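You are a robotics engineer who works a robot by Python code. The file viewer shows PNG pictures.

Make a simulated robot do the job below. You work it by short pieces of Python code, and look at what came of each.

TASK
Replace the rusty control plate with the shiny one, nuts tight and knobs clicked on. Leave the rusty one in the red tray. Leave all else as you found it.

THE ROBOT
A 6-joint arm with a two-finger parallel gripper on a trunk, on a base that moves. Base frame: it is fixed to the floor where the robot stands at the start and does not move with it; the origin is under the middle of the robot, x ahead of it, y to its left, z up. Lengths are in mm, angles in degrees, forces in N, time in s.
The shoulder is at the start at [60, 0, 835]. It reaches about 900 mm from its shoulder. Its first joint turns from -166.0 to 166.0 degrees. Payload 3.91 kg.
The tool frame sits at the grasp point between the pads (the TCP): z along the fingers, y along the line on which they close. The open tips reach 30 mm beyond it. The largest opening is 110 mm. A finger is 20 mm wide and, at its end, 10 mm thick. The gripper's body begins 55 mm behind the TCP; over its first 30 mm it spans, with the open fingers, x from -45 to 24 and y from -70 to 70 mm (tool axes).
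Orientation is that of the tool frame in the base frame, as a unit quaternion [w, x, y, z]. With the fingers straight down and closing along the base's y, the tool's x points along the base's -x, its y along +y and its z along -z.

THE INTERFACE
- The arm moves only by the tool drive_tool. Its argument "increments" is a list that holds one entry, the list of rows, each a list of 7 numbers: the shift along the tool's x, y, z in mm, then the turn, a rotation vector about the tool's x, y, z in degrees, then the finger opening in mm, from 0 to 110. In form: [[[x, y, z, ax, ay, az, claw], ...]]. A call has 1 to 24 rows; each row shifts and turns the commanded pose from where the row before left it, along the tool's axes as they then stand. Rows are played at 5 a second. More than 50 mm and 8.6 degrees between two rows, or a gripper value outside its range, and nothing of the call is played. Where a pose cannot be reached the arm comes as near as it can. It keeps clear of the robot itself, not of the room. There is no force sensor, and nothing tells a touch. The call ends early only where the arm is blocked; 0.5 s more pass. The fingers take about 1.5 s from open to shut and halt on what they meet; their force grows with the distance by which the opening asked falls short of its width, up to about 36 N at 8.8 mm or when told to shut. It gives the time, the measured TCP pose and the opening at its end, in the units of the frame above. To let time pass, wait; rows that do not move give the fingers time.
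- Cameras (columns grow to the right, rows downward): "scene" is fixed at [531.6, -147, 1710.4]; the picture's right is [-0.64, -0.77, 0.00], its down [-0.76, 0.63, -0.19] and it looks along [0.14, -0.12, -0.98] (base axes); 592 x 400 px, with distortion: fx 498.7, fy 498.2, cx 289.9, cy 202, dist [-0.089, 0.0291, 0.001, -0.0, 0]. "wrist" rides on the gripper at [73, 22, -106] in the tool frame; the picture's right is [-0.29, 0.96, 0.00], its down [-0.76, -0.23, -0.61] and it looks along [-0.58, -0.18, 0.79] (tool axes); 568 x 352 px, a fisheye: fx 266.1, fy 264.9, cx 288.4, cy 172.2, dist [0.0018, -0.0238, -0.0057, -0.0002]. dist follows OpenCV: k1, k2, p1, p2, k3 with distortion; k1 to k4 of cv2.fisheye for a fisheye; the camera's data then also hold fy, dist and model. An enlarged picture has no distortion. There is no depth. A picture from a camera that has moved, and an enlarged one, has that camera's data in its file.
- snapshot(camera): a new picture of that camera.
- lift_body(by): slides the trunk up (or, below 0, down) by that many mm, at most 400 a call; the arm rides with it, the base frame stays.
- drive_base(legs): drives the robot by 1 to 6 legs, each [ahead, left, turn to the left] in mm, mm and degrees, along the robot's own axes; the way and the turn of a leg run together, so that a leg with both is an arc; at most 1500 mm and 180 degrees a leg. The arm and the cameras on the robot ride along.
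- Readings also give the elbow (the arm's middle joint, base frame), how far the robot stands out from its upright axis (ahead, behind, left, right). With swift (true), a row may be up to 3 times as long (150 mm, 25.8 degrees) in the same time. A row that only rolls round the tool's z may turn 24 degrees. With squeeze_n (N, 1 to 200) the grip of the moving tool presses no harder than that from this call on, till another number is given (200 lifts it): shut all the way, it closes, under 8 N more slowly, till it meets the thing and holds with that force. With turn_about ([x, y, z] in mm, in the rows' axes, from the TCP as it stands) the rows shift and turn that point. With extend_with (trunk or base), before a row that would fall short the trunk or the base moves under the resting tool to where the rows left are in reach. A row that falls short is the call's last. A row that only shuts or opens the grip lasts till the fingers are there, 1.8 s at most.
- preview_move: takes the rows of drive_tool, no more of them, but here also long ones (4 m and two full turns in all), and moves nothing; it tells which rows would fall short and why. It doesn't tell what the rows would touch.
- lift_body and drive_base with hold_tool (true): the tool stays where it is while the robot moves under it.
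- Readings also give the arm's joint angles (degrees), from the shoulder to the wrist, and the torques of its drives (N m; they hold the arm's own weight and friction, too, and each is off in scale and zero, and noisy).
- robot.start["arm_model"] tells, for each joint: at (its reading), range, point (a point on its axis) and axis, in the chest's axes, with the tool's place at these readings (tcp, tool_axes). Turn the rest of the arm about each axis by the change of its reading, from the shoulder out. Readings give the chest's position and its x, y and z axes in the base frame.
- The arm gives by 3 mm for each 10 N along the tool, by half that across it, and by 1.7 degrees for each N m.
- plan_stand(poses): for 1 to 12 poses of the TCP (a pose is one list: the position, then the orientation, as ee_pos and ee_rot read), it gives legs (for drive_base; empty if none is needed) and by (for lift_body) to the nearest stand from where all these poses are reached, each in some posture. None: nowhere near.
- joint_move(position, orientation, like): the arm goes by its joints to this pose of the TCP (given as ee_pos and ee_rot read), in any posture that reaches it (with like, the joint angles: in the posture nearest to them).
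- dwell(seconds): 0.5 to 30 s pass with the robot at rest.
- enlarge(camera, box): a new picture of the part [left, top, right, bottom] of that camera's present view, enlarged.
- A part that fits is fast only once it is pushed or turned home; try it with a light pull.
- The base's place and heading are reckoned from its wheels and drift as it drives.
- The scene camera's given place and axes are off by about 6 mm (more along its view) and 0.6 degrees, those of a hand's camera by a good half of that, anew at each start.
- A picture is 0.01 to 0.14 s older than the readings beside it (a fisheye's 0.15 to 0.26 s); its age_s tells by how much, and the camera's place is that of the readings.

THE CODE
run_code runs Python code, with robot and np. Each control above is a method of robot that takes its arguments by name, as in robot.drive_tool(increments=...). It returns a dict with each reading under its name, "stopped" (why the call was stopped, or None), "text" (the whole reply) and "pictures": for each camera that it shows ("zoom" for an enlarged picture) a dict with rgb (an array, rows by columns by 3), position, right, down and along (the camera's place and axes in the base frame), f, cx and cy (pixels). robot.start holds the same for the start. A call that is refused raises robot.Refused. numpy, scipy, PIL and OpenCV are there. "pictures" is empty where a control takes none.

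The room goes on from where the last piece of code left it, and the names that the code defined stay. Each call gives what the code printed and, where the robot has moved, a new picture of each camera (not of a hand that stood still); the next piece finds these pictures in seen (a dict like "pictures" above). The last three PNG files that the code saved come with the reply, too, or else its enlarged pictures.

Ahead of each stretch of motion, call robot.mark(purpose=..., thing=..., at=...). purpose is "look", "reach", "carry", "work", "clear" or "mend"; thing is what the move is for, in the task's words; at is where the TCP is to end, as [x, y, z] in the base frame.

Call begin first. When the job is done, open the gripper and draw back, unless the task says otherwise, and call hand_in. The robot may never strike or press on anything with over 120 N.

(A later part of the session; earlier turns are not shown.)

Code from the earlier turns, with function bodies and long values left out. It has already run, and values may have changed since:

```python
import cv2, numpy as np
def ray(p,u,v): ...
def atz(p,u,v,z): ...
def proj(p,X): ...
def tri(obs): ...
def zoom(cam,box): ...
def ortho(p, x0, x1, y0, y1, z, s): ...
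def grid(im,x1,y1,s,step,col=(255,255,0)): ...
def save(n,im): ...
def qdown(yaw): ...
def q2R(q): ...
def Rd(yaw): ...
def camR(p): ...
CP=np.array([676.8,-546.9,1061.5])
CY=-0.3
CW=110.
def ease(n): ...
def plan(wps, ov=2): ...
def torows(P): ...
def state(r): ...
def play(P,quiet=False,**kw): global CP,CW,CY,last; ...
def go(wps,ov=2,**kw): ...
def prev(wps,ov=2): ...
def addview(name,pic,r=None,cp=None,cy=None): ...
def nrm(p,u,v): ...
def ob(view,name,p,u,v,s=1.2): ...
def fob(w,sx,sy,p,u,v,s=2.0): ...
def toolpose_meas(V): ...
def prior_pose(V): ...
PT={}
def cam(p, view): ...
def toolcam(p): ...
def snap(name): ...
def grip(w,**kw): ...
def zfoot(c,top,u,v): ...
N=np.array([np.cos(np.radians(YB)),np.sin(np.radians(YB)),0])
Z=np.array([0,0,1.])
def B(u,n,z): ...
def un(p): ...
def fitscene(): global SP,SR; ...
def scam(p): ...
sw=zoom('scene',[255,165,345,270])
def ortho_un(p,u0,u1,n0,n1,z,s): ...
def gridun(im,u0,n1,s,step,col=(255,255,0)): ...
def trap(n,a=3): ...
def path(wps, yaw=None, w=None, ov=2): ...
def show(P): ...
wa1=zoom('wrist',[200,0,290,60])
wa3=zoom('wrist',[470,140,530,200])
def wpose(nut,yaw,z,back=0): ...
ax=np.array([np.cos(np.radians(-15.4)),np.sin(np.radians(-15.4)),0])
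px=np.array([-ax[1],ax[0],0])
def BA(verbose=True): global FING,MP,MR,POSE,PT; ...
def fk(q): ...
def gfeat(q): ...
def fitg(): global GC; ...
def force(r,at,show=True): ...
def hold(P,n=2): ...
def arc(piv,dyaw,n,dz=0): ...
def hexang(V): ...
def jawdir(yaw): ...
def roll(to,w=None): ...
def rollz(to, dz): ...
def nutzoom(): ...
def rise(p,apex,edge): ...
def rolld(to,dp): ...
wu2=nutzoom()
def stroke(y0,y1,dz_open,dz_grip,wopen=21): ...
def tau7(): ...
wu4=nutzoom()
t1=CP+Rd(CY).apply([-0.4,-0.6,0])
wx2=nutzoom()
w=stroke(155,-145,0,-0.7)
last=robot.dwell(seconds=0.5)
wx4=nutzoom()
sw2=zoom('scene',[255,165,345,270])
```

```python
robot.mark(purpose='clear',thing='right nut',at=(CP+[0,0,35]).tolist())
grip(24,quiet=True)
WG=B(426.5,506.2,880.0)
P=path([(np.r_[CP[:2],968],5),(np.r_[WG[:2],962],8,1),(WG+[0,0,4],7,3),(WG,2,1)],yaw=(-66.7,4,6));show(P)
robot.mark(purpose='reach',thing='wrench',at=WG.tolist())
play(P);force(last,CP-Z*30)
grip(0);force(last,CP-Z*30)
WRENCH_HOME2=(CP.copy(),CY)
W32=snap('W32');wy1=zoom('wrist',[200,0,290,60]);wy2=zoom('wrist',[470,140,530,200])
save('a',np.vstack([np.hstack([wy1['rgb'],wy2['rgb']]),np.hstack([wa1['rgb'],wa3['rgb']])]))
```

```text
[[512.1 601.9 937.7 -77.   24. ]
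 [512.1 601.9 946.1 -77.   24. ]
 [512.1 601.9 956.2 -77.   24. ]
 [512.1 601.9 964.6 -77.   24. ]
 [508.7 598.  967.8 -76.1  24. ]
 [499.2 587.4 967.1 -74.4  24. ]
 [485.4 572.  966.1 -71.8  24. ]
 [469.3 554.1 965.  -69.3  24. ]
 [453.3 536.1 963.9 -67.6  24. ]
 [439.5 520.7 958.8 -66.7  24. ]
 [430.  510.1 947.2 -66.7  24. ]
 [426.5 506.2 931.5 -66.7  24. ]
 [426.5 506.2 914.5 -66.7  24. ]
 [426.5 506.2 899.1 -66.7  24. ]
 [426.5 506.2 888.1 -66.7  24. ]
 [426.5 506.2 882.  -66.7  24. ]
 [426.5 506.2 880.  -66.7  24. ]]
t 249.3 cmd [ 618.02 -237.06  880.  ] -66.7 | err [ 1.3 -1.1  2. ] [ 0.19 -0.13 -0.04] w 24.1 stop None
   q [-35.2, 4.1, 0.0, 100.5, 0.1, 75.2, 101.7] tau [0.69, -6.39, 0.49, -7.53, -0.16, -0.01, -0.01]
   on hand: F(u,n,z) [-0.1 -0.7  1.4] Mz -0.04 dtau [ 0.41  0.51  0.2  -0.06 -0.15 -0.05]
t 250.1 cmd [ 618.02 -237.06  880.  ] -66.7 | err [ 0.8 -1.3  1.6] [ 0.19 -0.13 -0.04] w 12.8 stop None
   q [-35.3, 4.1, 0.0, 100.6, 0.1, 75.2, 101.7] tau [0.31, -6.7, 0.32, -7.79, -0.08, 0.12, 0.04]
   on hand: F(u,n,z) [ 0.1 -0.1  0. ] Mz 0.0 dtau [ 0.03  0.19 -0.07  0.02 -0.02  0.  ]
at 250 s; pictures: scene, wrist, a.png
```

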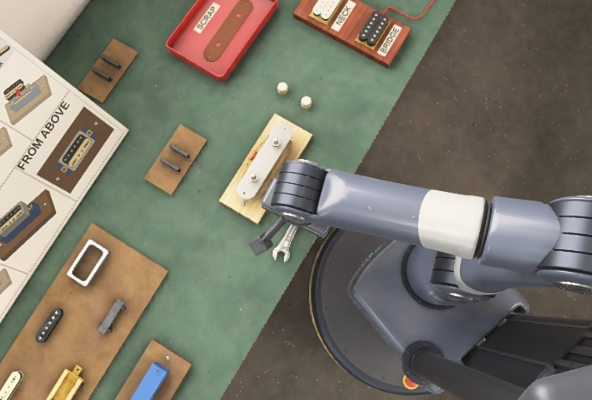

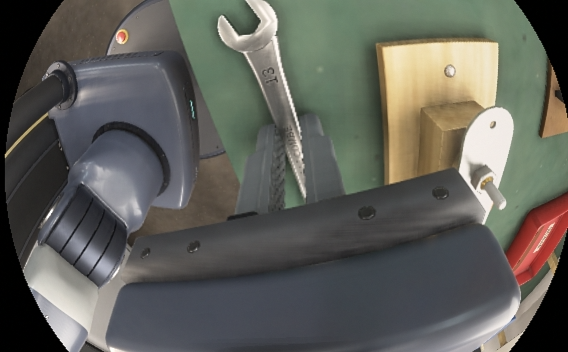

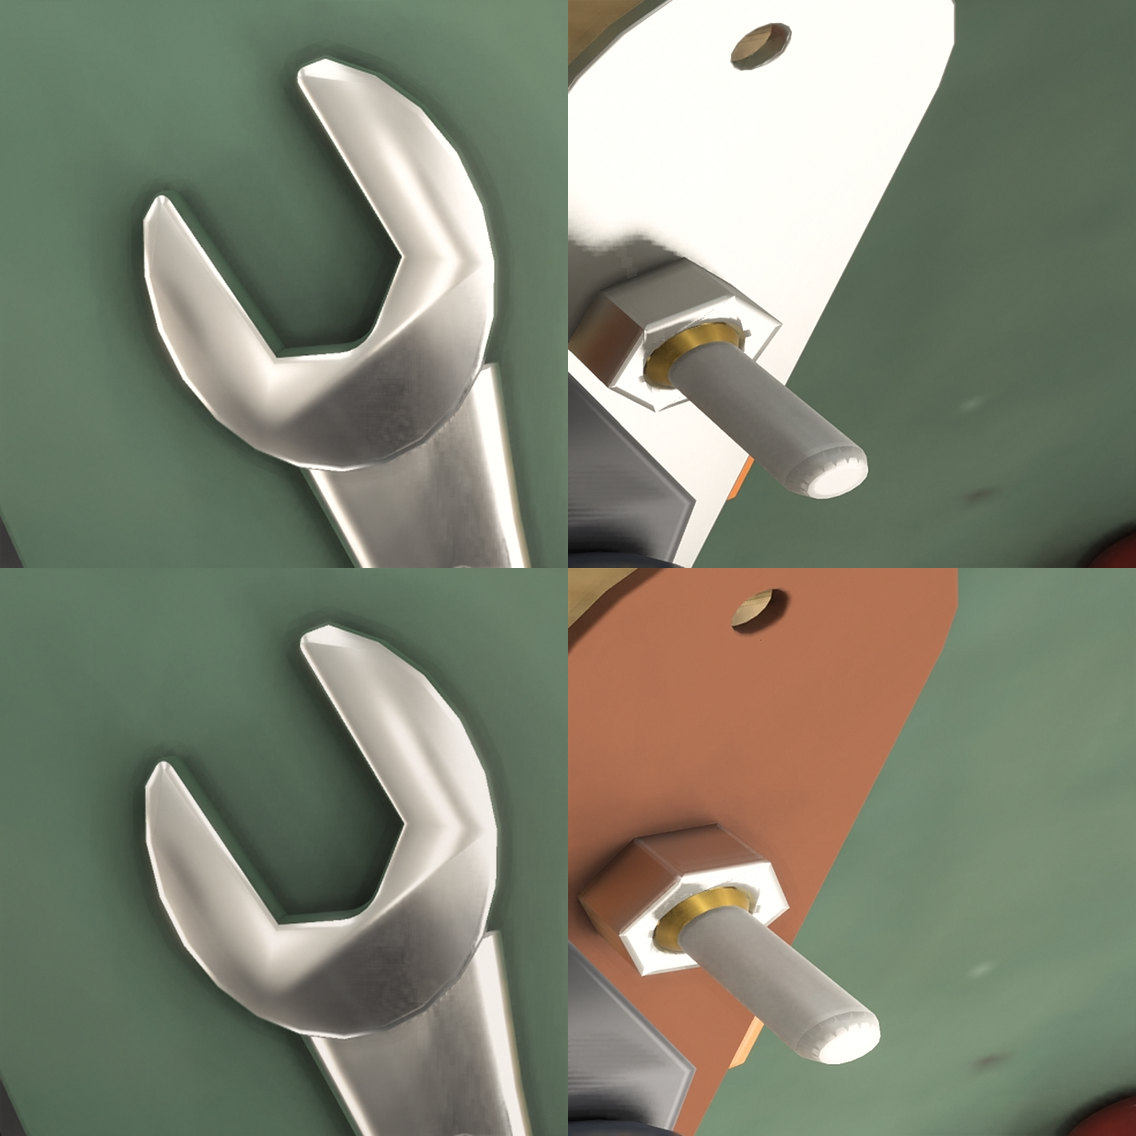

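```python
JAW=np.array([72.0,-2.7,0])
NL=B(440.65,602.05,0);NR=B(512.75,602.05,0)
tg=wpose(NL,83.8,935.3,18)
P=path([(np.r_[CP[:2],975],6),(np.r_[tg[:2],975],14,2),(tg,6,2)],yaw=(83.8,1,20));show(P)
robot.mark(purpose='carry',thing='wrench to the left nut',at=tg.tolist())
play(P);last=robot.dwell(seconds=0.5);state(last);force(last,NL+Z*906)
W33=snap('W33');wz1=zoom('wrist',[185,0,275,40])
```

```text
[[426.5 506.2 886.7 -66.7   0. ]
 [426.5 506.2 904.2 -63.9   0. ]
 [426.5 506.2 927.5 -58.3   0. ]
 [426.5 506.2 950.8 -50.    0. ]
 [425.6 507.9 968.3 -41.6   0. ]
 [422.8 512.9 975.  -33.3   0. ]
 [418.6 520.7 975.  -24.9   0. ]
 [413.  530.8 975.  -16.5   0. ]
 [406.4 542.8 975.   -8.2   0. ]
 [399.2 556.  975.    0.2   0. ]
 [391.6 569.9 975.    8.5   0. ]
 [384.  583.7 975.   16.9   0. ]
 [376.7 596.9 975.   25.3   0. ]
 [370.2 608.9 975.   33.6   0. ]
 [364.6 619.1 975.   42.    0. ]
 [360.3 626.8 975.   50.4   0. ]
 [357.6 631.8 972.2  58.7   0. ]
 [356.7 633.5 964.9  67.1   0. ]
 [356.7 633.5 955.2  75.4   0. ]
 [356.7 633.5 945.4  81.    0. ]
 [356.7 633.5 938.1  83.8   0. ]
 [356.7 633.5 935.3  83.8   0. ]]
t 254.9 cmd [ 715.42 -129.38  935.3 ] 83.8 | err [ 1.5  0.4 -0.3] [-0.09 -0.08 -0.12] w 12.8 stop None
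   q [-39.5, 24.1, 0.0, 67.4, -0.1, 88.6, -44.5] tau [0.06, -13.61, 0.37, -8.68, -0.17, 0.21, 0.1]
t 255.4 cmd [ 715.42 -129.38  935.3 ] 83.8 | err [ 1.4  0.4 -0.3] [-0.09 -0.08 -0.12] w 12.8 stop None
   q [-39.5, 24.1, 0.0, 67.4, -0.1, 88.6, -44.5] tau [0.4, -14.1, 0.43, -8.35, -0.14, 0.12, 0.05]
   on hand: F(u,n,z) [-0.  -0.2 -0.4] Mz 0.03 dtau [ 0.12 -0.29 -0.15 -0.04 -0.03  0.01]
at 255 s; pictures: scene, wrist, 395_zoom.png
```

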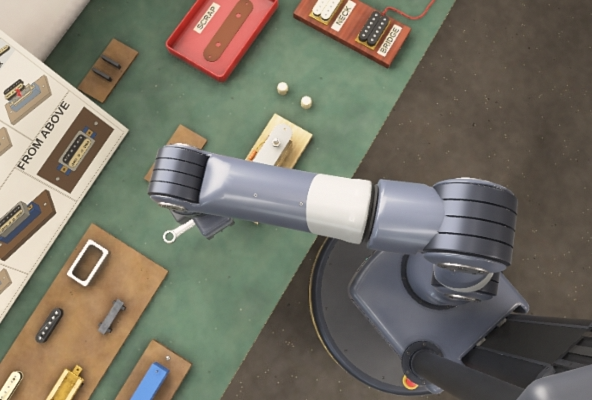

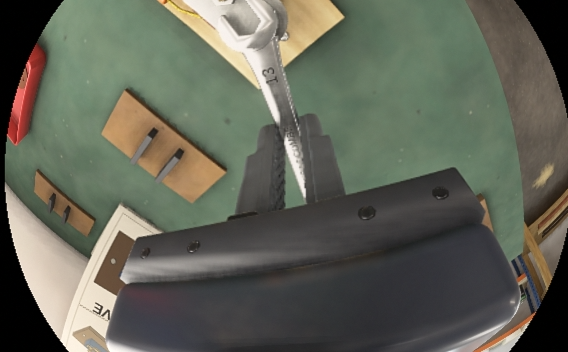

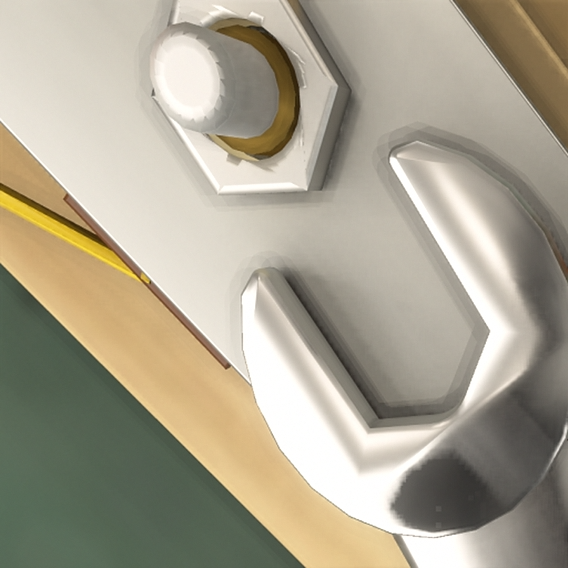

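```python
tc=toolcam(wz1)
V=np.array([atz(tc,u,v,26) for u,v in [(152,95),(338,85),(307,190),(219,194)]]);c3=(V[0]+V[1])/2
a=np.degrees(np.arctan2(V[:,1]-c3[1],V[:,0]-c3[0]));print(c3,(a+30)%60-30,np.linalg.norm(V[0]-V[1]),np.linalg.norm(V-c3,axis=1))
J=np.array([atz(tc,u,v,25) for u,v in [(490,333),(370,430)]]);print(J)
TARG=np.array([72.1,-2.65,26]);d=c3-TARG;print(d@ax,d@px)
```

```text
[89.233 -7.587 26.   ] [-15.178 -15.178 -14.744 -15.941] 14.9096809783148 [7.455 7.455 7.481 7.412]
[[68.281  5.25  25.   ]
 [64.6   -7.724 25.   ]]
17.828683387740075 -0.21017215899380812
at 255 s; pictures: none, as the robot has not moved
```

```python
p1=CP+Rd(CY).apply((d@px)*px+2*ax);p2=CP+Rd(CY).apply(np.r_[d[:2],0])
robot.mark(purpose='work',thing='wrench onto the left nut',at=p2.tolist())
play(path([(p1,2),(p2,6,1)]));w=force(last,NL+Z*906)
assert np.linalg.norm(w[:3])<15
PIV=CP+Rd(CY).apply([72.1,-2.65,0])
robot.mark(purpose='work',thing='tighten the left nut with the wrench',at=arc(PIV,-50,3)[-1,:3].tolist())
Y0=CY;ims=[];TQ=[]
for k in range(10):
    play(arc(PIV,-4 if k<3 else -5,1),quiet=True);print(round(Y0-CY,1),end='');w=force(last,NL+Z*906);TQ.append((Y0-CY,w[3]))
    if w[3]>0.55 or np.linalg.norm(w[:3])>25: break
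last=robot.dwell(seconds=0.5);state(last);force(last,NL+Z*906)
xa1=zoom('wrist',[200,0,290,60])
```

```text
t 257.2 cmd [ 718.48 -146.94  935.3 ] 83.8 | err [-0.5 -0.6  0.8] [-0.32  0.02 -0.45] w 12.8 stop None
   q [-37.5, 22.9, 0.0, 68.8, -0.1, 88.3, -46.3] tau [0.9, -13.82, 0.47, -8.72, -0.32, -0.18, -0.09]
   on hand: F(u,n,z) [-0.5 -1.7 -0.5] Mz 0.0 dtau [ 0.62 -0.37 -0.52 -0.22 -0.32 -0.13]
4.0   on hand: F(u,n,z) [ 0.5 -2.1 -0.2] Mz 0.21 dtau [-0.31  0.87 -0.72 -0.09 -0.49  0.1 ]
8.0   on hand: F(u,n,z) [-1.5 -5.2  1. ] Mz 0.49 dtau [ 1.94  1.44 -1.17 -0.59 -1.09  0.11]
12.0   on hand: F(u,n,z) [-0.4 -6.4  0.3] Mz 0.57 dtau [ 1.13  1.33 -1.71 -0.52 -1.41  0.18]
t 259.3 cmd [ 733.33 -149.59  935.3 ] 71.8 | err [-0.9  0.7  1.9] [-0.36  0.3   0.54] w 12.8 stop None
   q [-36.1, 24.6, 0.0, 66.6, 0.1, 89.3, -36.5] tau [1.42, -12.9, 0.37, -9.85, -0.36, -0.99, 0.13]
   on hand: F(u,n,z) [ 0.2 -5.2 -0.2] Mz 0.4 dtau [ 1.14  1.06 -1.65 -0.26 -1.14  0.09]
at 259 s; pictures: scene, wrist, 402_zoom.png
```

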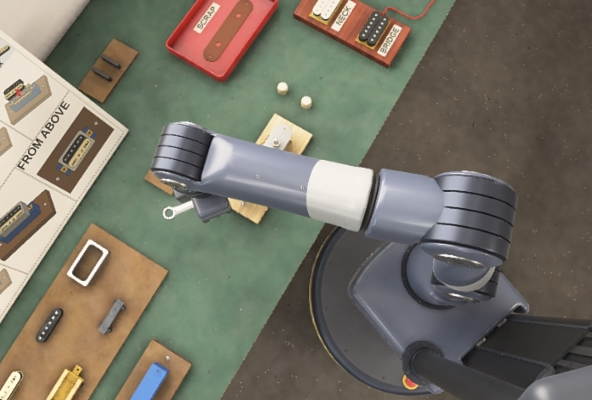

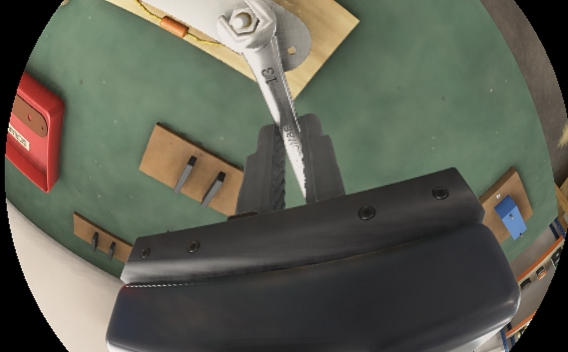

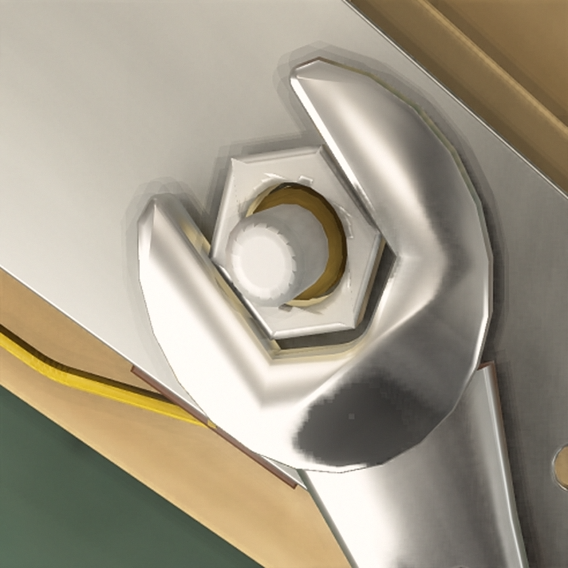

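```python
def nutang(p,pts):
    V=np.array([atz(toolcam(p),u,v,26) for u,v in pts]);c,a=hexang(V)
    Rm=q2R(last['ee_rot']).as_matrix();yaw=np.degrees(np.arctan2(-Rm[1,0],-Rm[0,0]))
    print('centre',c,'rel',round(a,1),'yaw',round(yaw,1),'nut',round((yaw-a)%60,1))
nutang(xa1,[(231,157),(322,146),(384,238),(356,330),(273,338),(210,255)])
```

```text
centre [71.688 -2.977 26.   ] rel -18.9 yaw 72.3 nut 31.3
at 259 s; pictures: none, as the robot has not moved
```

```python
Y1=CY
for dy in (6,1.2,1.0,1.0):
    play(arc(PIV,dy,1 if dy<3 else 2),quiet=True);print(round(CY-Y1,1),end='');w=force(last,NL+Z*906)
    if w[3]<-0.17: break
last=robot.dwell(seconds=0.5);state(last);force(last,NL+Z*906)
xa2=zoom('wrist',[200,0,290,60])
```

```text
6.0   on hand: F(u,n,z) [ 0.1 -0.5 -0.9] Mz -0.01 dtau [ 0.27 -0.22 -0.45 -0.02 -0.07 -0.04]
7.2   on hand: F(u,n,z) [ 0.2  0.5 -1.3] Mz -0.0 dtau [-0.22 -0.32 -0.28 -0.    0.16  0.03]
8.2   on hand: F(u,n,z) [ 1.6  0.1 -0.8] Mz -0.26 dtau [-0.58 -0.63 -0.3   0.36 -0.06 -0.21]
t 261.6 cmd [ 723.24 -147.44  935.3 ] 80.0 | err [-0.4 -0.7  0.8] [-0.21  0.42 -0.39] w 12.8 stop None
   q [-37.0, 23.5, 0.0, 68.0, 0.0, 88.7, -42.9] tau [-0.71, -14.19, 0.38, -8.34, 0.22, -0.13, -0.07]
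   on hand: F(u,n,z) [ 1.7 -0.6 -0. ] Mz -0.13 dtau [-0.99 -0.56 -0.14  0.32 -0.28 -0.11]
at 262 s; pictures: scene, wrist, 408_zoom.png
```

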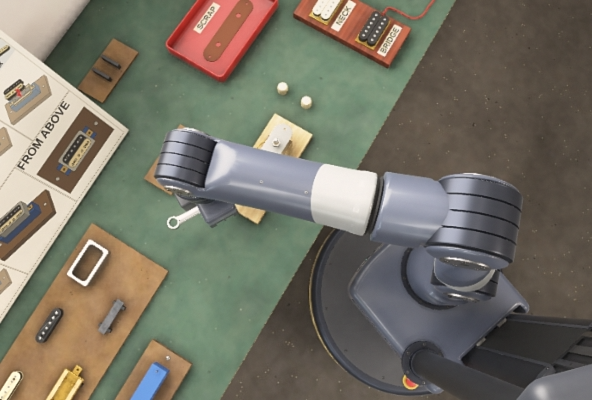

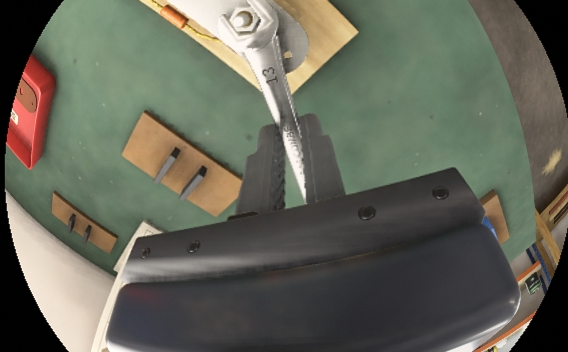

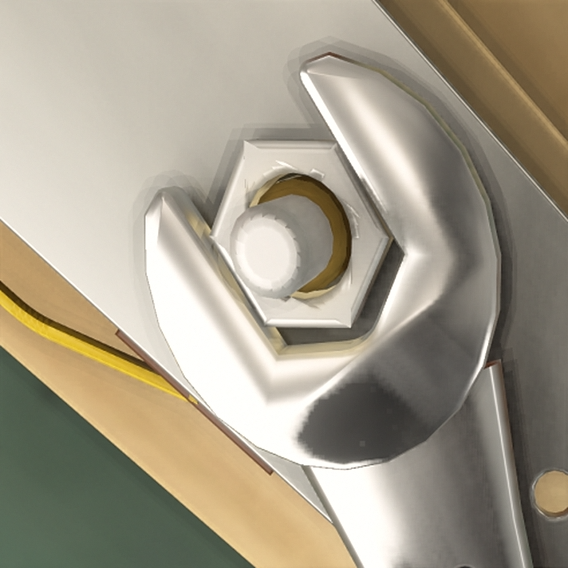

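```python
nutang(xa2,[(244,140),(336,142),(391,238),(351,327),(268,326),(211,237)])
```

```text
centre [72.161 -2.397 26.   ] rel -12.9 yaw 79.6 nut 32.5
at 262 s; pictures: none, as the robot has not moved
```

```python
play(arc(PIV,66.5-CY,4));force(last,NL+Z*906)
last=robot.dwell(seconds=0.5);force(last,NL+Z*906)
xa3=zoom('wrist',[200,0,290,60])
```

```text
t 262.6 cmd [ 739.65 -151.73  935.3 ] 66.5 | err [-1.8  1.6  0.4] [-0.09  0.35  0.4 ] w 12.8 stop None
   q [-35.5, 25.1, 0.0, 65.8, 0.1, 89.3, -31.8] tau [2.02, -13.82, 0.27, -9.73, -0.82, -0.51, 0.24]
   on hand: F(u,n,z) [-1.9 -4.  -1.7] Mz 0.51 dtau [ 1.74  0.31 -1.52 -0.72 -0.66  0.2 ]
   on hand: F(u,n,z) [-3.3 -2.6 -1. ] Mz 0.49 dtau [ 2.43  0.13 -0.82 -0.91 -0.3   0.19]
at 263 s; pictures: scene, wrist, 412_zoom.png
```

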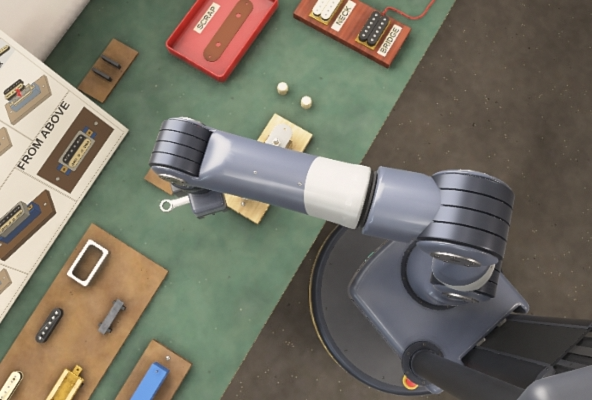

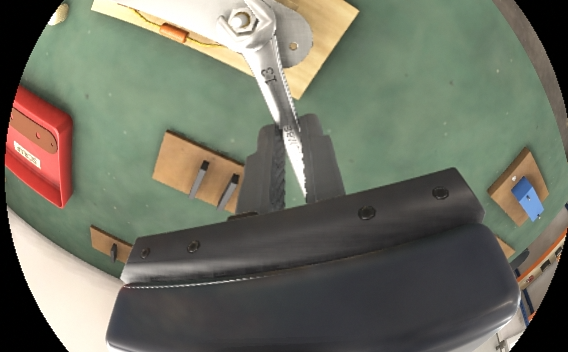

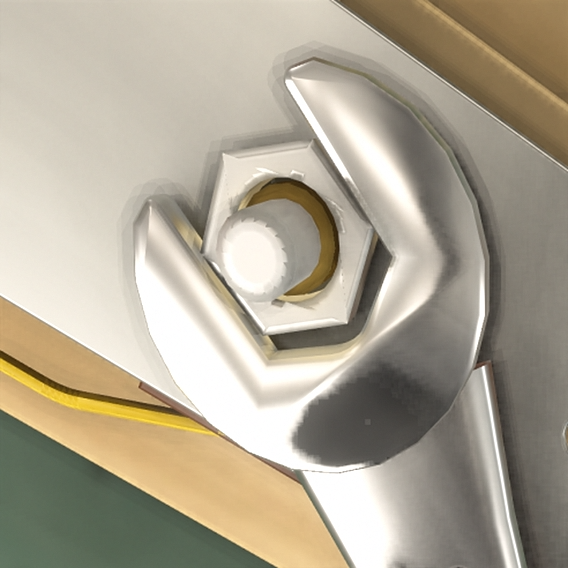

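```python
nutang(xa3,[(222,153),(313,140),(376,232),(348,323),(265,335),(202,251)])
play(arc(PIV,-9,3));w=force(last,NL+Z*906)
last=robot.dwell(seconds=0.5);w=force(last,NL+Z*906)
xa4=zoom('wrist',[200,0,290,60])
```

```text
centre [72.214 -3.498 26.   ] rel -19.5 yaw 66.9 nut 26.4
t 264.1 cmd [ 749.83 -156.68  935.3 ] 57.5 | err [-2.4  1.4  1.2] [0.09 0.31 0.91] w 12.9 stop None
   q [-34.3, 25.9, 0.0, 64.7, 0.2, 89.6, -24.4] tau [2.76, -14.23, 0.42, -10.15, -1.01, -0.77, 0.47]
   on hand: F(u,n,z) [-2.5 -5.3 -2.1] Mz 0.82 dtau [ 2.48  0.15 -1.94 -0.92 -0.92  0.43]
   on hand: F(u,n,z) [-2.3 -4.7 -0.9] Mz 0.65 dtau [ 2.31 -0.4  -1.31 -0.8  -0.89  0.29]
at 265 s; pictures: scene, wrist, 416_zoom.png
```

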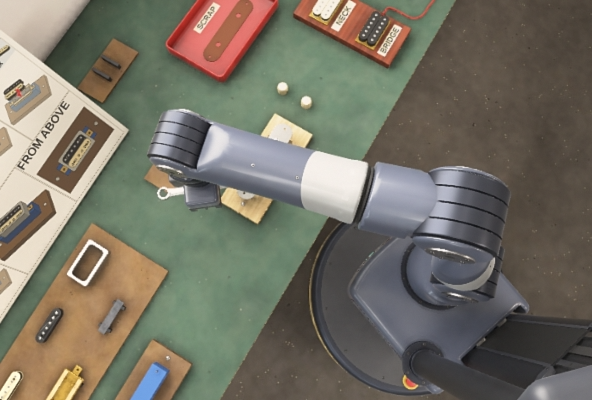

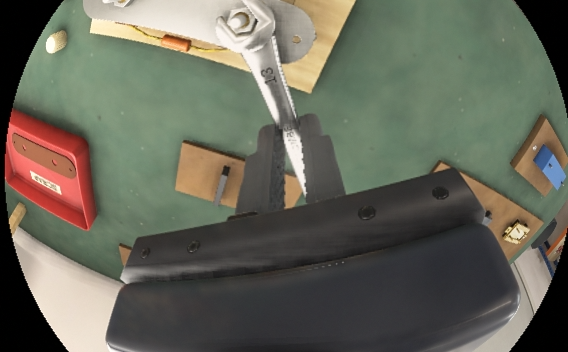

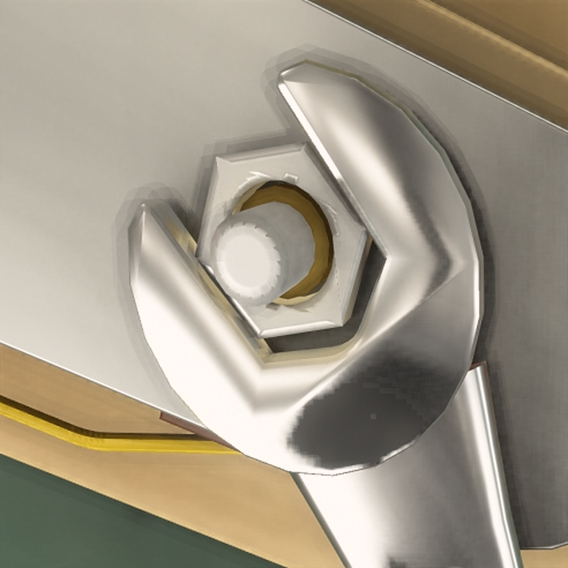

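```python
nutang(xa4,[(216,157),(305,142),(371,234),(343,326),(261,337),(196,256)])
robot.mark(purpose='clear',thing='wrench off the left nut',at=(CP+[0,0,30]).tolist())
play(arc(PIV,5,2));force(last,NL+Z*906)
tg=wpose(NR,29.1,935.3,18)
P=path([(np.r_[CP[:2],967],5),(np.r_[tg[:2],967],8,1),(tg,5,1)],yaw=(29.1,4,8))
for p in P: print(un(p[:3]+Rd(p[3]).apply(JAW)).round(1),p[3].round(1),end=' | ')
robot.mark(purpose='carry',thing='wrench to the right nut',at=tg.tolist())
play(P);last=robot.dwell(seconds=0.5);state(last);force(last,NR+Z*906)
W34=snap('W34');xb1=zoom('wrist',[185,0,275,40])
```

```text
centre [72.162 -4.033 26.   ] rel -20.2 yaw 58.2 nut 18.4
t 265.4 cmd [ 744.27 -153.73  935.3 ] 62.5 | err [0.2 0.1 0.8] [-0.08  0.35 -0.24] w 12.8 stop None
   q [-34.8, 25.7, 0.0, 65.1, 0.1, 89.5, -27.8] tau [0.15, -14.03, 0.39, -8.76, -0.23, 0.17, -0.01]
   on hand: F(u,n,z) [-0.2 -0.4 -1.2] Mz -0.02 dtau [-0.13  0.28 -0.55 -0.13  0.02 -0.05]
[440.6 602.3 938.5] 62.5 | [440.6 602.3 946.4] 62.5 | [440.6 602.3 955.9] 62.5 | [440.6 602.3 963.8] 62.5 | [443.  602.1 967. ] 60.6 | [450.7 603.  967. ] 56.9 | [461.3 604.6 967. ] 51.4 | [474.3 607.6 967. ] 45.8 | [486.9 611.3 967. ] 40.2 | [496.5 614.7 967. ] 34.7 | [503.2 617.4 967. ] 31.0 | [505.  618.3 963.8] 29.1 | [505.  618.3 955.9] 29.1 | [505.  618.3 946.4] 29.1 | [505.  618.3 938.5] 29.1 | [505.  618.3 935.3] 29.1 | t 269.1 cmd [ 811.27 -237.14  935.3 ] 29.1 | err [1.3 0.1 1.2] [ 0.    0.   -0.14] w 12.8 stop None
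   q [-22.1, 28.8, 0.0, 60.7, 0.1, 90.6, -7.3] tau [0.4, -15.99, 0.36, -8.21, -0.12, 0.04, 0.03]
t 269.6 cmd [ 811.27 -237.14  935.3 ] 29.1 | err [1.2 0.1 1.2] [-0.06  0.22 -0.03] w 12.8 stop None
   q [-22.1, 28.8, 0.0, 60.7, 0.1, 90.5, -7.3] tau [0.24, -15.85, 0.41, -8.62, -0.15, 0.16, 0.04]
   on hand: F(u,n,z) [-0.1 -0.4 -1.3] Mz 0.02 dtau [-0.04 -0.58 -0.39 -0.05  0.02  0.  ]
at 270 s; pictures: scene, wrist, 422_zoom.png
```

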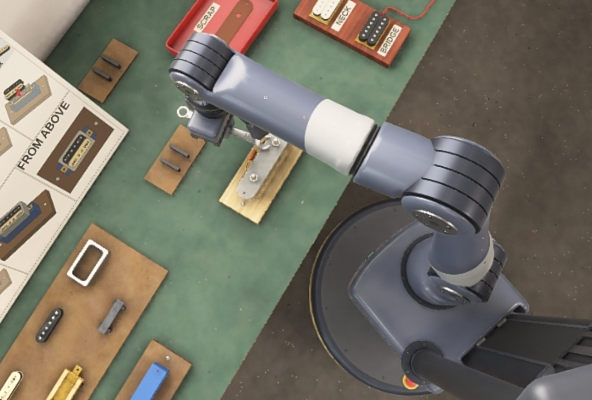

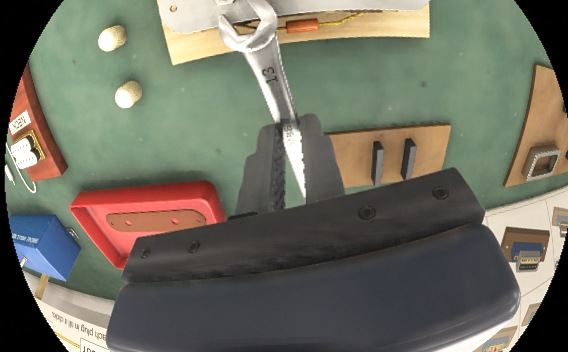

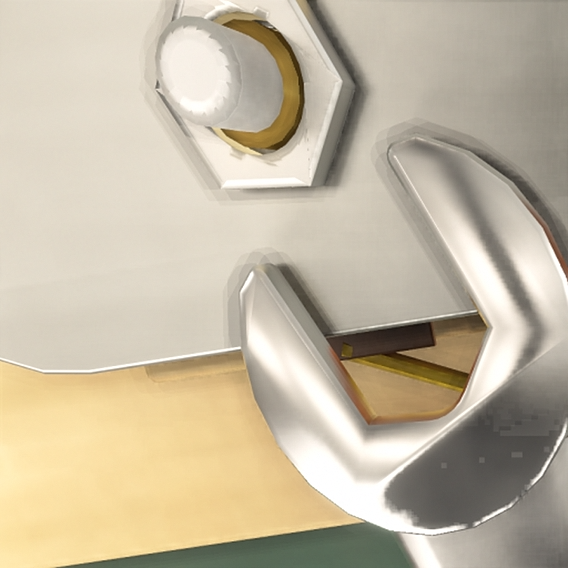

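```python
tc=toolcam(xb1)
V=np.array([atz(tc,u,v,26.3) for u,v in [(156,89),(343,80),(311,185),(222,189)]]);c3=(V[0]+V[1])/2
a=np.degrees(np.arctan2(V[:,1]-c3[1],V[:,0]-c3[0]));print(c3,(a+30)%60-30,np.linalg.norm(V[0]-V[1]))
J=np.array([atz(tc,u,v,25) for u,v in [(489,328),(369,425)]]);print(J)
TARG=np.r_[(J[0]+J[1])[:2]/2+[5.66,-1.41],26.3];d=c3-TARG;print(TARG,d@ax,d@px)
assert abs(d@px)<2 and 15<d@ax<21
p1=CP+Rd(CY).apply((d@px)*px+2*ax);p2=CP+Rd(CY).apply(np.r_[d[:2],0])
robot.mark(purpose='work',thing='wrench onto the right nut',at=p2.tolist())
play(path([(p1,2),(p2,6,1)]));w=force(last,NR+Z*906)
assert np.linalg.norm(w[:3])<15
PIV=CP+Rd(CY).apply([TARG[0],TARG[1],0])
robot.mark(purpose='work',thing='tighten the right nut with the wrench',at=arc(PIV,-41,3)[-1,:3].tolist())
play(arc(PIV,-30,8));w=force(last,NR+Z*906)
if w[3]<0.6:
    play(arc(PIV,-11,4));w=force(last,NR+Z*906)
last=robot.dwell(seconds=0.5);w=force(last,NR+Z*906)
xb2=zoom('wrist',[200,0,290,60])
```

```text
[89.462 -7.147 26.3  ] [-14.93  -14.93  -14.453 -15.223] 14.978341120529617
[[68.646  5.299 25.   ]
 [64.988 -7.646 25.   ]]
[72.477 -2.583 26.3  ] 17.58719818356326 0.11101452793770955
t 271.3 cmd [ 798.65 -249.39  935.3 ] 29.1 | err [-0.2 -0.6  2.3] [ 0.08  0.14 -0.03] w 12.8 stop None
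   q [-21.2, 25.9, 0.0, 64.5, 0.1, 89.5, -8.1] tau [0.25, -14.78, 0.35, -8.39, -0.13, 0.13, 0.03]
   on hand: F(u,n,z) [-0.1 -0.2 -0.6] Mz 0.0 dtau [-0.03 -0.39 -0.17 -0.03 -0.01 -0.01]
t 273.3 cmd [ 809.09 -285.45  935.3 ] -0.9 | err [0.  1.9 0.7] [ 0.34 -0.23  0.33] w 12.9 stop None
   q [-16.8, 25.5, 0.0, 65.3, 0.2, 88.9, 17.0] tau [2.87, -15.3, 0.33, -7.05, -1.05, 1.17, 0.31]
   on hand: F(u,n,z) [-4.   4.5 -0.5] Mz 0.65 dtau [ 2.59 -1.04  1.16 -0.96  1.03  0.27]
   on hand: F(u,n,z) [-3.8  4.7 -0.9] Mz 0.5 dtau [ 2.17 -0.62  0.95 -0.92  1.12  0.14]
at 274 s; pictures: scene, wrist, 427_zoom.png
```

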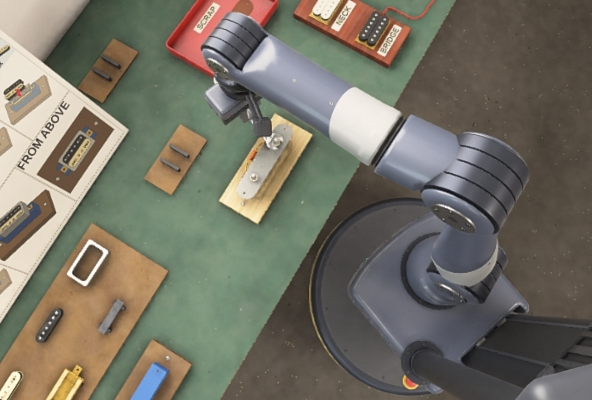

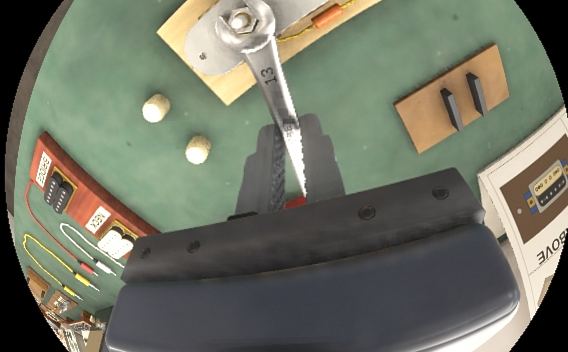

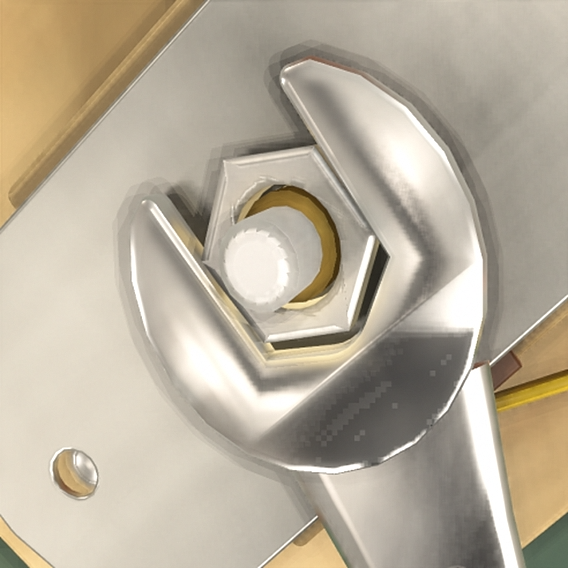

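```python
nutang(xb2,[(222,158),(314,145),(378,237),(350,330),(267,341),(202,258)])
play(arc(PIV,-8,3));w=force(last,NR+Z*906)
last=robot.dwell(seconds=0.5);w=force(last,NR+Z*906)
xb3=zoom('wrist',[200,0,290,60])
robot.mark(purpose='clear',thing='wrench off the right nut',at=(CP+[0,0,30]).tolist())
play(arc(PIV,5,2));force(last,NR+Z*906)
hp,hy=WRENCH_HOME2
tg=hp+[0,0,0.4]-0.4*N
P=path([(np.r_[CP[:2],975],6),(np.r_[hp[:2],972],10,2),(tg+[0,0,5],7,2),(tg,3,1)],yaw=(hy-0.1,4,11))
robot.mark(purpose='carry',thing='wrench back to its place',at=tg.tolist())
play(hold(P,1));force(last,CP-Z*30)
```

```text
centre [71.808 -3.573 26.   ] rel -19.8 yaw -0.6 nut 19.2
t 274.8 cmd [ 808.59 -295.56  935.3 ] -8.9 | err [-0.2  0.5  0.4] [ 0.11 -0.12  0.3 ] w 12.9 stop None
   q [-15.7, 25.2, 0.0, 65.7, 0.1, 88.9, 24.0] tau [2.68, -15.02, 0.32, -7.52, -1.35, 0.68, 0.38]
   on hand: F(u,n,z) [-5.   2.6 -0.1] Mz 0.74 dtau [ 2.4  -0.85  0.69 -1.25  0.54  0.34]
   on hand: F(u,n,z) [-4.6  3.2 -0.2] Mz 0.72 dtau [ 2.64 -0.63  0.8  -1.13  0.69  0.32]
t 276.1 cmd [ 809.07 -289.25  935.3 ] -3.9 | err [ 0.4 -1.1 -0.5] [ 0.12  0.11 -0.46] w 12.8 stop None
   q [-16.1, 25.6, 0.0, 65.3, 0.2, 89.2, 20.1] tau [0.82, -14.29, 0.44, -8.59, -0.42, 0.43, -0.08]
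   on hand: F(u,n,z) [-1.5  0.8 -1.6] Mz -0.0 dtau [ 0.54 -0.01 -0.38 -0.33  0.28 -0.12]
t 280.7 cmd [ 617.64 -237.19  880.4 ] -66.8 | err [ 0.5 -1.5  0.7] [-0.13  0.22  0.21] w 12.8 stop None
   q [-35.2, 4.1, 0.0, 100.5, 0.2, 75.6, 101.5] tau [0.4, -7.18, 0.28, -7.85, -0.07, 0.08, 0.03]
   on hand: F(u,n,z) [ 0.1 -0.2 -0.2] Mz -0.0 dtau [ 0.12 -0.29 -0.13  0.02 -0.07 -0.01]
at 281 s; pictures: scene, wrist, 431_zoom.png
```

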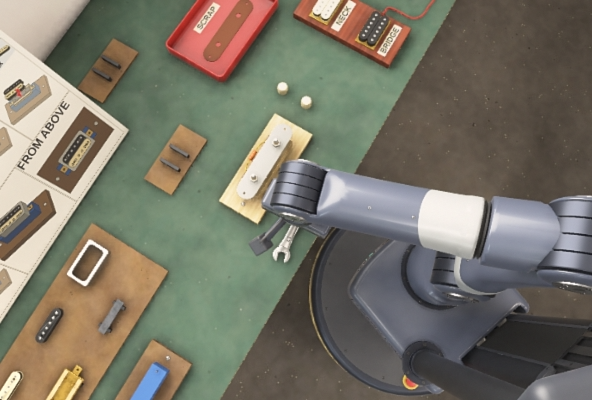

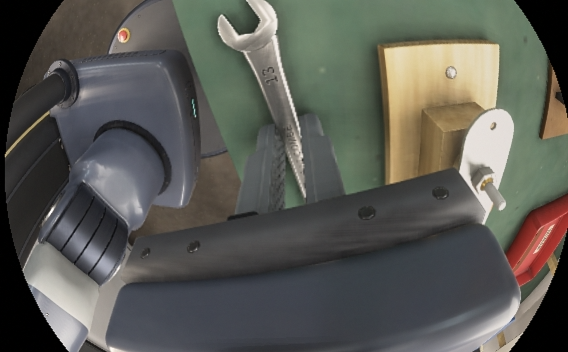

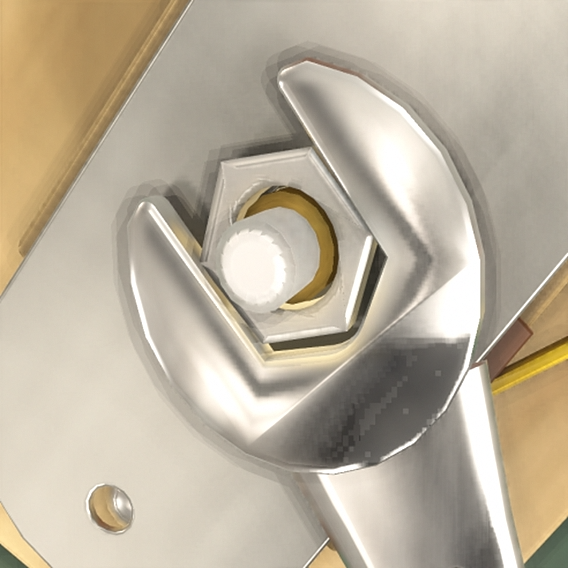

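```python
robot.mark(purpose='clear',thing='wrench',at=(CP+[0,0,40]).tolist())
grip(25,quiet=True)
tg=np.r_[PT['kLplaced'][:2],882.5]
P=path([(np.r_[CP[:2],950],5),(B(600,545,950),9,2),(np.r_[tg[:2],935],6,4),(tg,6,2)],yaw=(19.4,2,13),w=(32,4,8));show(P)
print(un(PT['kLplaced']),un(PT['kRplaced']))
```

```text
[[426.5 505.8 887.3 -66.8  25. ]
 [426.5 505.8 904.7 -66.8  25. ]
 [426.5 505.8 925.7 -64.2  25. ]
 [432.1 507.1 943.1 -59.   25. ]
 [447.6 510.6 950.  -51.1  25.4]
 [470.7 515.8 950.  -43.3  26.2]
 [498.5 522.1 950.  -35.5  27.3]
 [528.  528.7 950.  -27.6  28.5]
 [557.2 539.2 948.9 -19.8  29.7]
 [583.9 555.4 946.2 -11.9  30.8]
 [604.2 573.4 942.5  -4.1  31.6]
 [614.6 589.3 938.8   3.7  32. ]
 [618.2 600.2 932.4  11.6  32. ]
 [619.6 604.4 921.6  16.8  32. ]
 [619.6 604.4 908.8  19.4  32. ]
 [619.6 604.4 895.9  19.4  32. ]
 [619.6 604.4 886.2  19.4  32. ]
 [619.6 604.4 882.5  19.4  32. ]]
[619.604 604.405 867.919] [620.73  655.834 867.919]
at 281 s; pictures: scene, wrist
```

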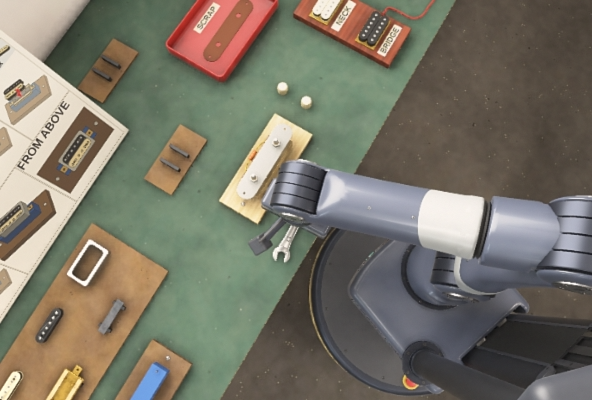

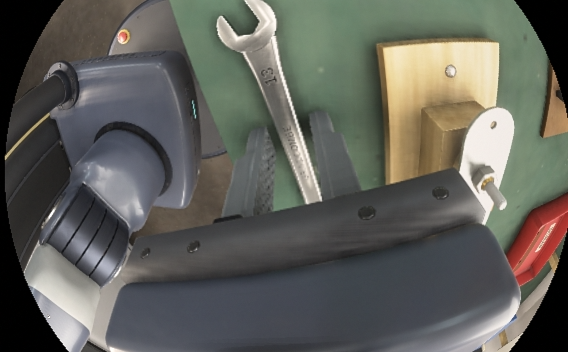

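```python
robot.mark(purpose='reach',thing='left knob',at=tg.tolist())
play(P);last=robot.dwell(seconds=0.5);state(last);force(last,CP-Z*30)
W35=snap('W35');xc1=zoom('wrist',[245,90,345,190]);xc2=zoom('wrist',[345,30,425,180]);xc3=zoom('wrist',[485,115,540,172])
```

```text
t 285.3 cmd [ 774.08 -387.32  882.5 ] 19.4 | err [-0.6 -1.3  1.3] [ 0.06  0.36 -0.17] w 31.3 stop None
   q [-4.3, 19.3, 0.0, 82.9, 0.1, 78.1, -15.2] tau [0.39, -12.1, 0.33, -7.76, -0.12, 0.07, 0.05]
t 285.8 cmd [ 774.08 -387.32  882.5 ] 19.4 | err [-0.6 -1.3  1.6] [ 0.06  0.36 -0.17] w 31.3 stop None
   q [-4.3, 19.3, 0.0, 82.8, 0.1, 78.1, -15.2] tau [0.1, -12.21, 0.33, -7.92, -0.15, 0.13, 0.05]
   on hand: F(u,n,z) [-0.2 -0.  -0.3] Mz 0.01 dtau [-0.18 -0.3  -0.07 -0.05 -0.02  0.01]
at 286 s; pictures: scene, wrist, 440_zoom.png, 441_zoom.png, 442_zoom.png
```

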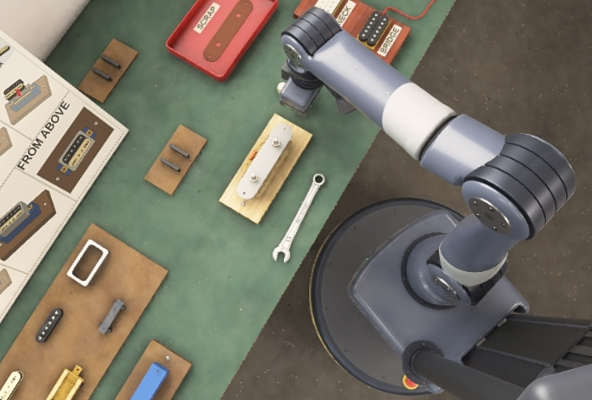

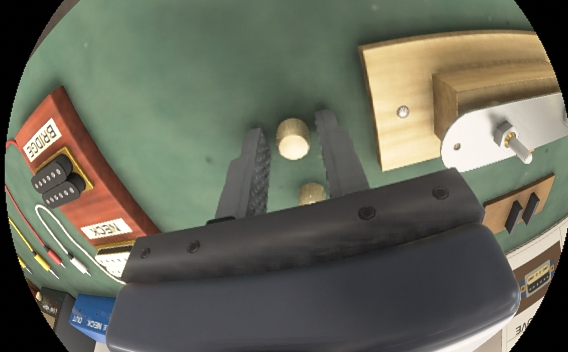

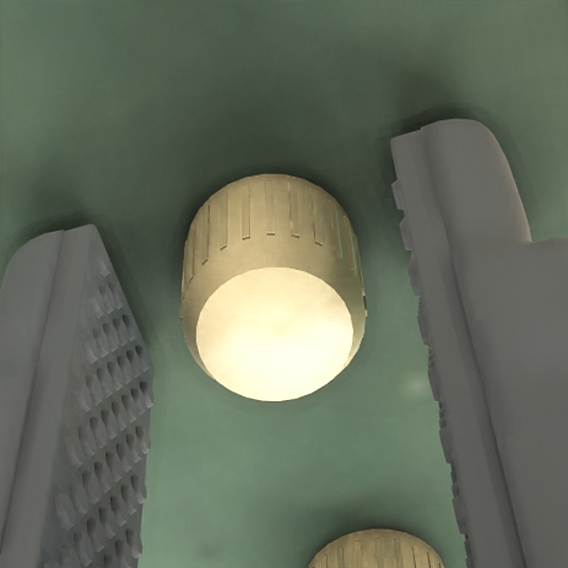

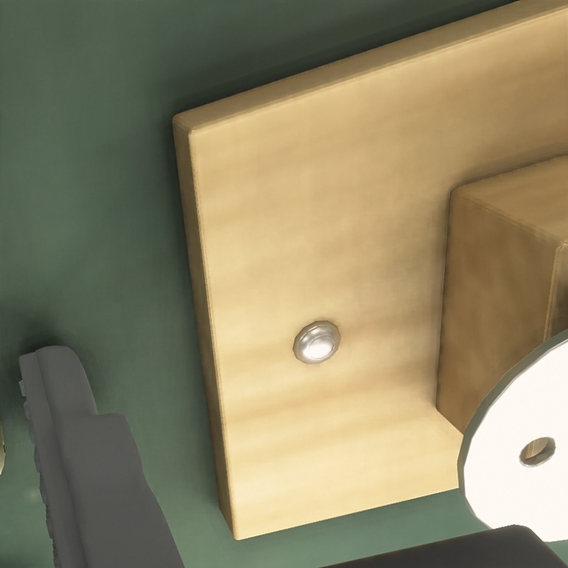

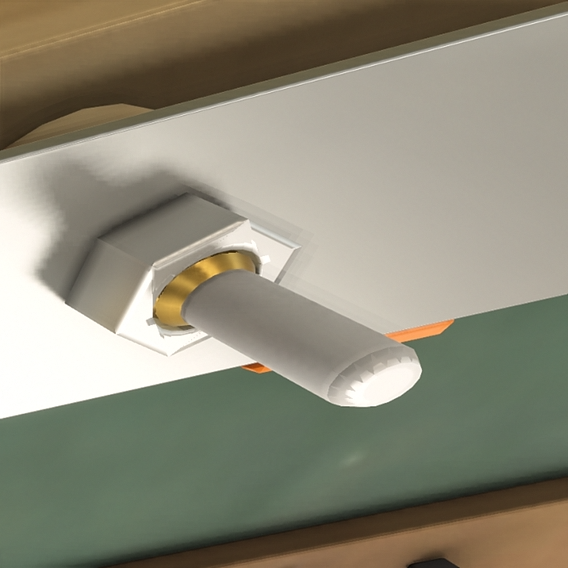

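```python
for a in [('W35','kLplaced',xc1,275,334),('W35','jigNR',xc2,189,131,2),('W35','jigFR',xc2,234,541,2),('W35','shaftR',xc3,383,383,3)]: ob(*a)
s=BA(False);pp,Rm=POSE['W35'];k=Rm.T@(PT['kLplaced']-pp);print(k,pp-CP,PT['kLplaced'],PT['knobL'],PT['shaftL'])
KZ=k[2]
play(path([(CP+Rd(CY).apply([k[0],k[1],0]),1)],w=(25,0,1)),quiet=True)
grip(0);force(last,CP-Z*28)
HV=NL+Z*964.5
P=path([(np.r_[CP[:2],975],6),(np.r_[HV[:2],975],9,2),(HV,4,2)]);show(P)
robot.mark(purpose='carry',thing='left knob onto its shaft',at=(NL+Z*945).tolist())
play(P);last=robot.dwell(seconds=0.5);state(last);force(last,CP-Z*30)
W36=snap('W36');xd1=zoom('wrist',[250,90,330,170]);xd2=zoom('wrist',[170,120,230,180]);xd3=zoom('wrist',[310,15,380,125])
save('a',np.hstack([xd1['rgb'],xd2['rgb'],xd3['rgb']]))
```

```text
mount [  74.737   20.045 -108.945] [0.213 0.159 0.584] rot [-0.312 -0.045  0.312] fing [-0.353  0.907  0.103] cost 80.5 257
 big: []
[-0.502  0.588 15.027] [-0.291 -0.72   0.407] [ 774.009 -387.309  867.88 ] [ 712.956 -219.066  930.068] [ 713.231 -219.018  925.856]
t 287.2 cmd [ 774.36 -386.6   882.5 ] 19.4 | err [-0.7 -1.3  0.5] [-0.06  0.34 -0.17] w 17.9 stop None
   q [-4.5, 19.4, 0.0, 82.8, 0.1, 78.1, -15.0] tau [0.17, -11.97, 0.4, -7.87, -0.12, 0.13, 0.04]
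   on hand: F(u,n,z) [-0.1 -0.1 -0. ] Mz -0.0 dtau [-0.11 -0.04 -0.03 -0.02 -0.02  0.  ]
[[619.  604.9 889.   19.4   0. ]
 [619.  604.9 906.1  19.4   0. ]
 [619.  604.9 928.8  19.4   0. ]
 [619.  604.9 951.4  19.4   0. ]
 [613.3 604.8 968.5  19.4   0. ]
 [597.3 604.6 975.   19.4   0. ]
 [573.6 604.2 975.   19.4   0. ]
 [545.  603.7 975.   19.4   0. ]
 [514.7 603.2 975.   19.4   0. ]
 [486.1 602.8 975.   19.4   0. ]
 [462.3 602.4 975.   19.4   0. ]
 [446.4 602.1 973.4  19.4   0. ]
 [440.6 602.  969.8  19.4   0. ]
 [440.6 602.  966.1  19.4   0. ]
 [440.6 602.  964.5  19.4   0. ]]
t 290.6 cmd [ 713.21 -219.02  964.5 ] 19.4 | err [ 0.3 -1.5  0.9] [-0.06  0.34 -0.17] w 17.9 stop None
   q [-29.5, 15.3, 0.0, 73.6, 0.2, 91.3, 10.0] tau [0.69, -10.57, 0.47, -8.6, -0.12, 0.16, 0.03]
t 291.1 cmd [ 713.21 -219.02  964.5 ] 19.4 | err [ 0.3 -1.6  0.9] [-0.06  0.34 -0.17] w 17.9 stop None
   q [-29.5, 15.3, 0.0, 73.6, 0.2, 91.3, 10.0] tau [0.35, -10.9, 0.4, -8.11, -0.1, 0.14, 0.06]
   on hand: F(u,n,z) [-0.  -0.   0.4] Mz 0.02 dtau [ 0.07  0.21  0.13 -0.01 -0.01  0.02]
at 291 s; pictures: scene, wrist, a.png
```

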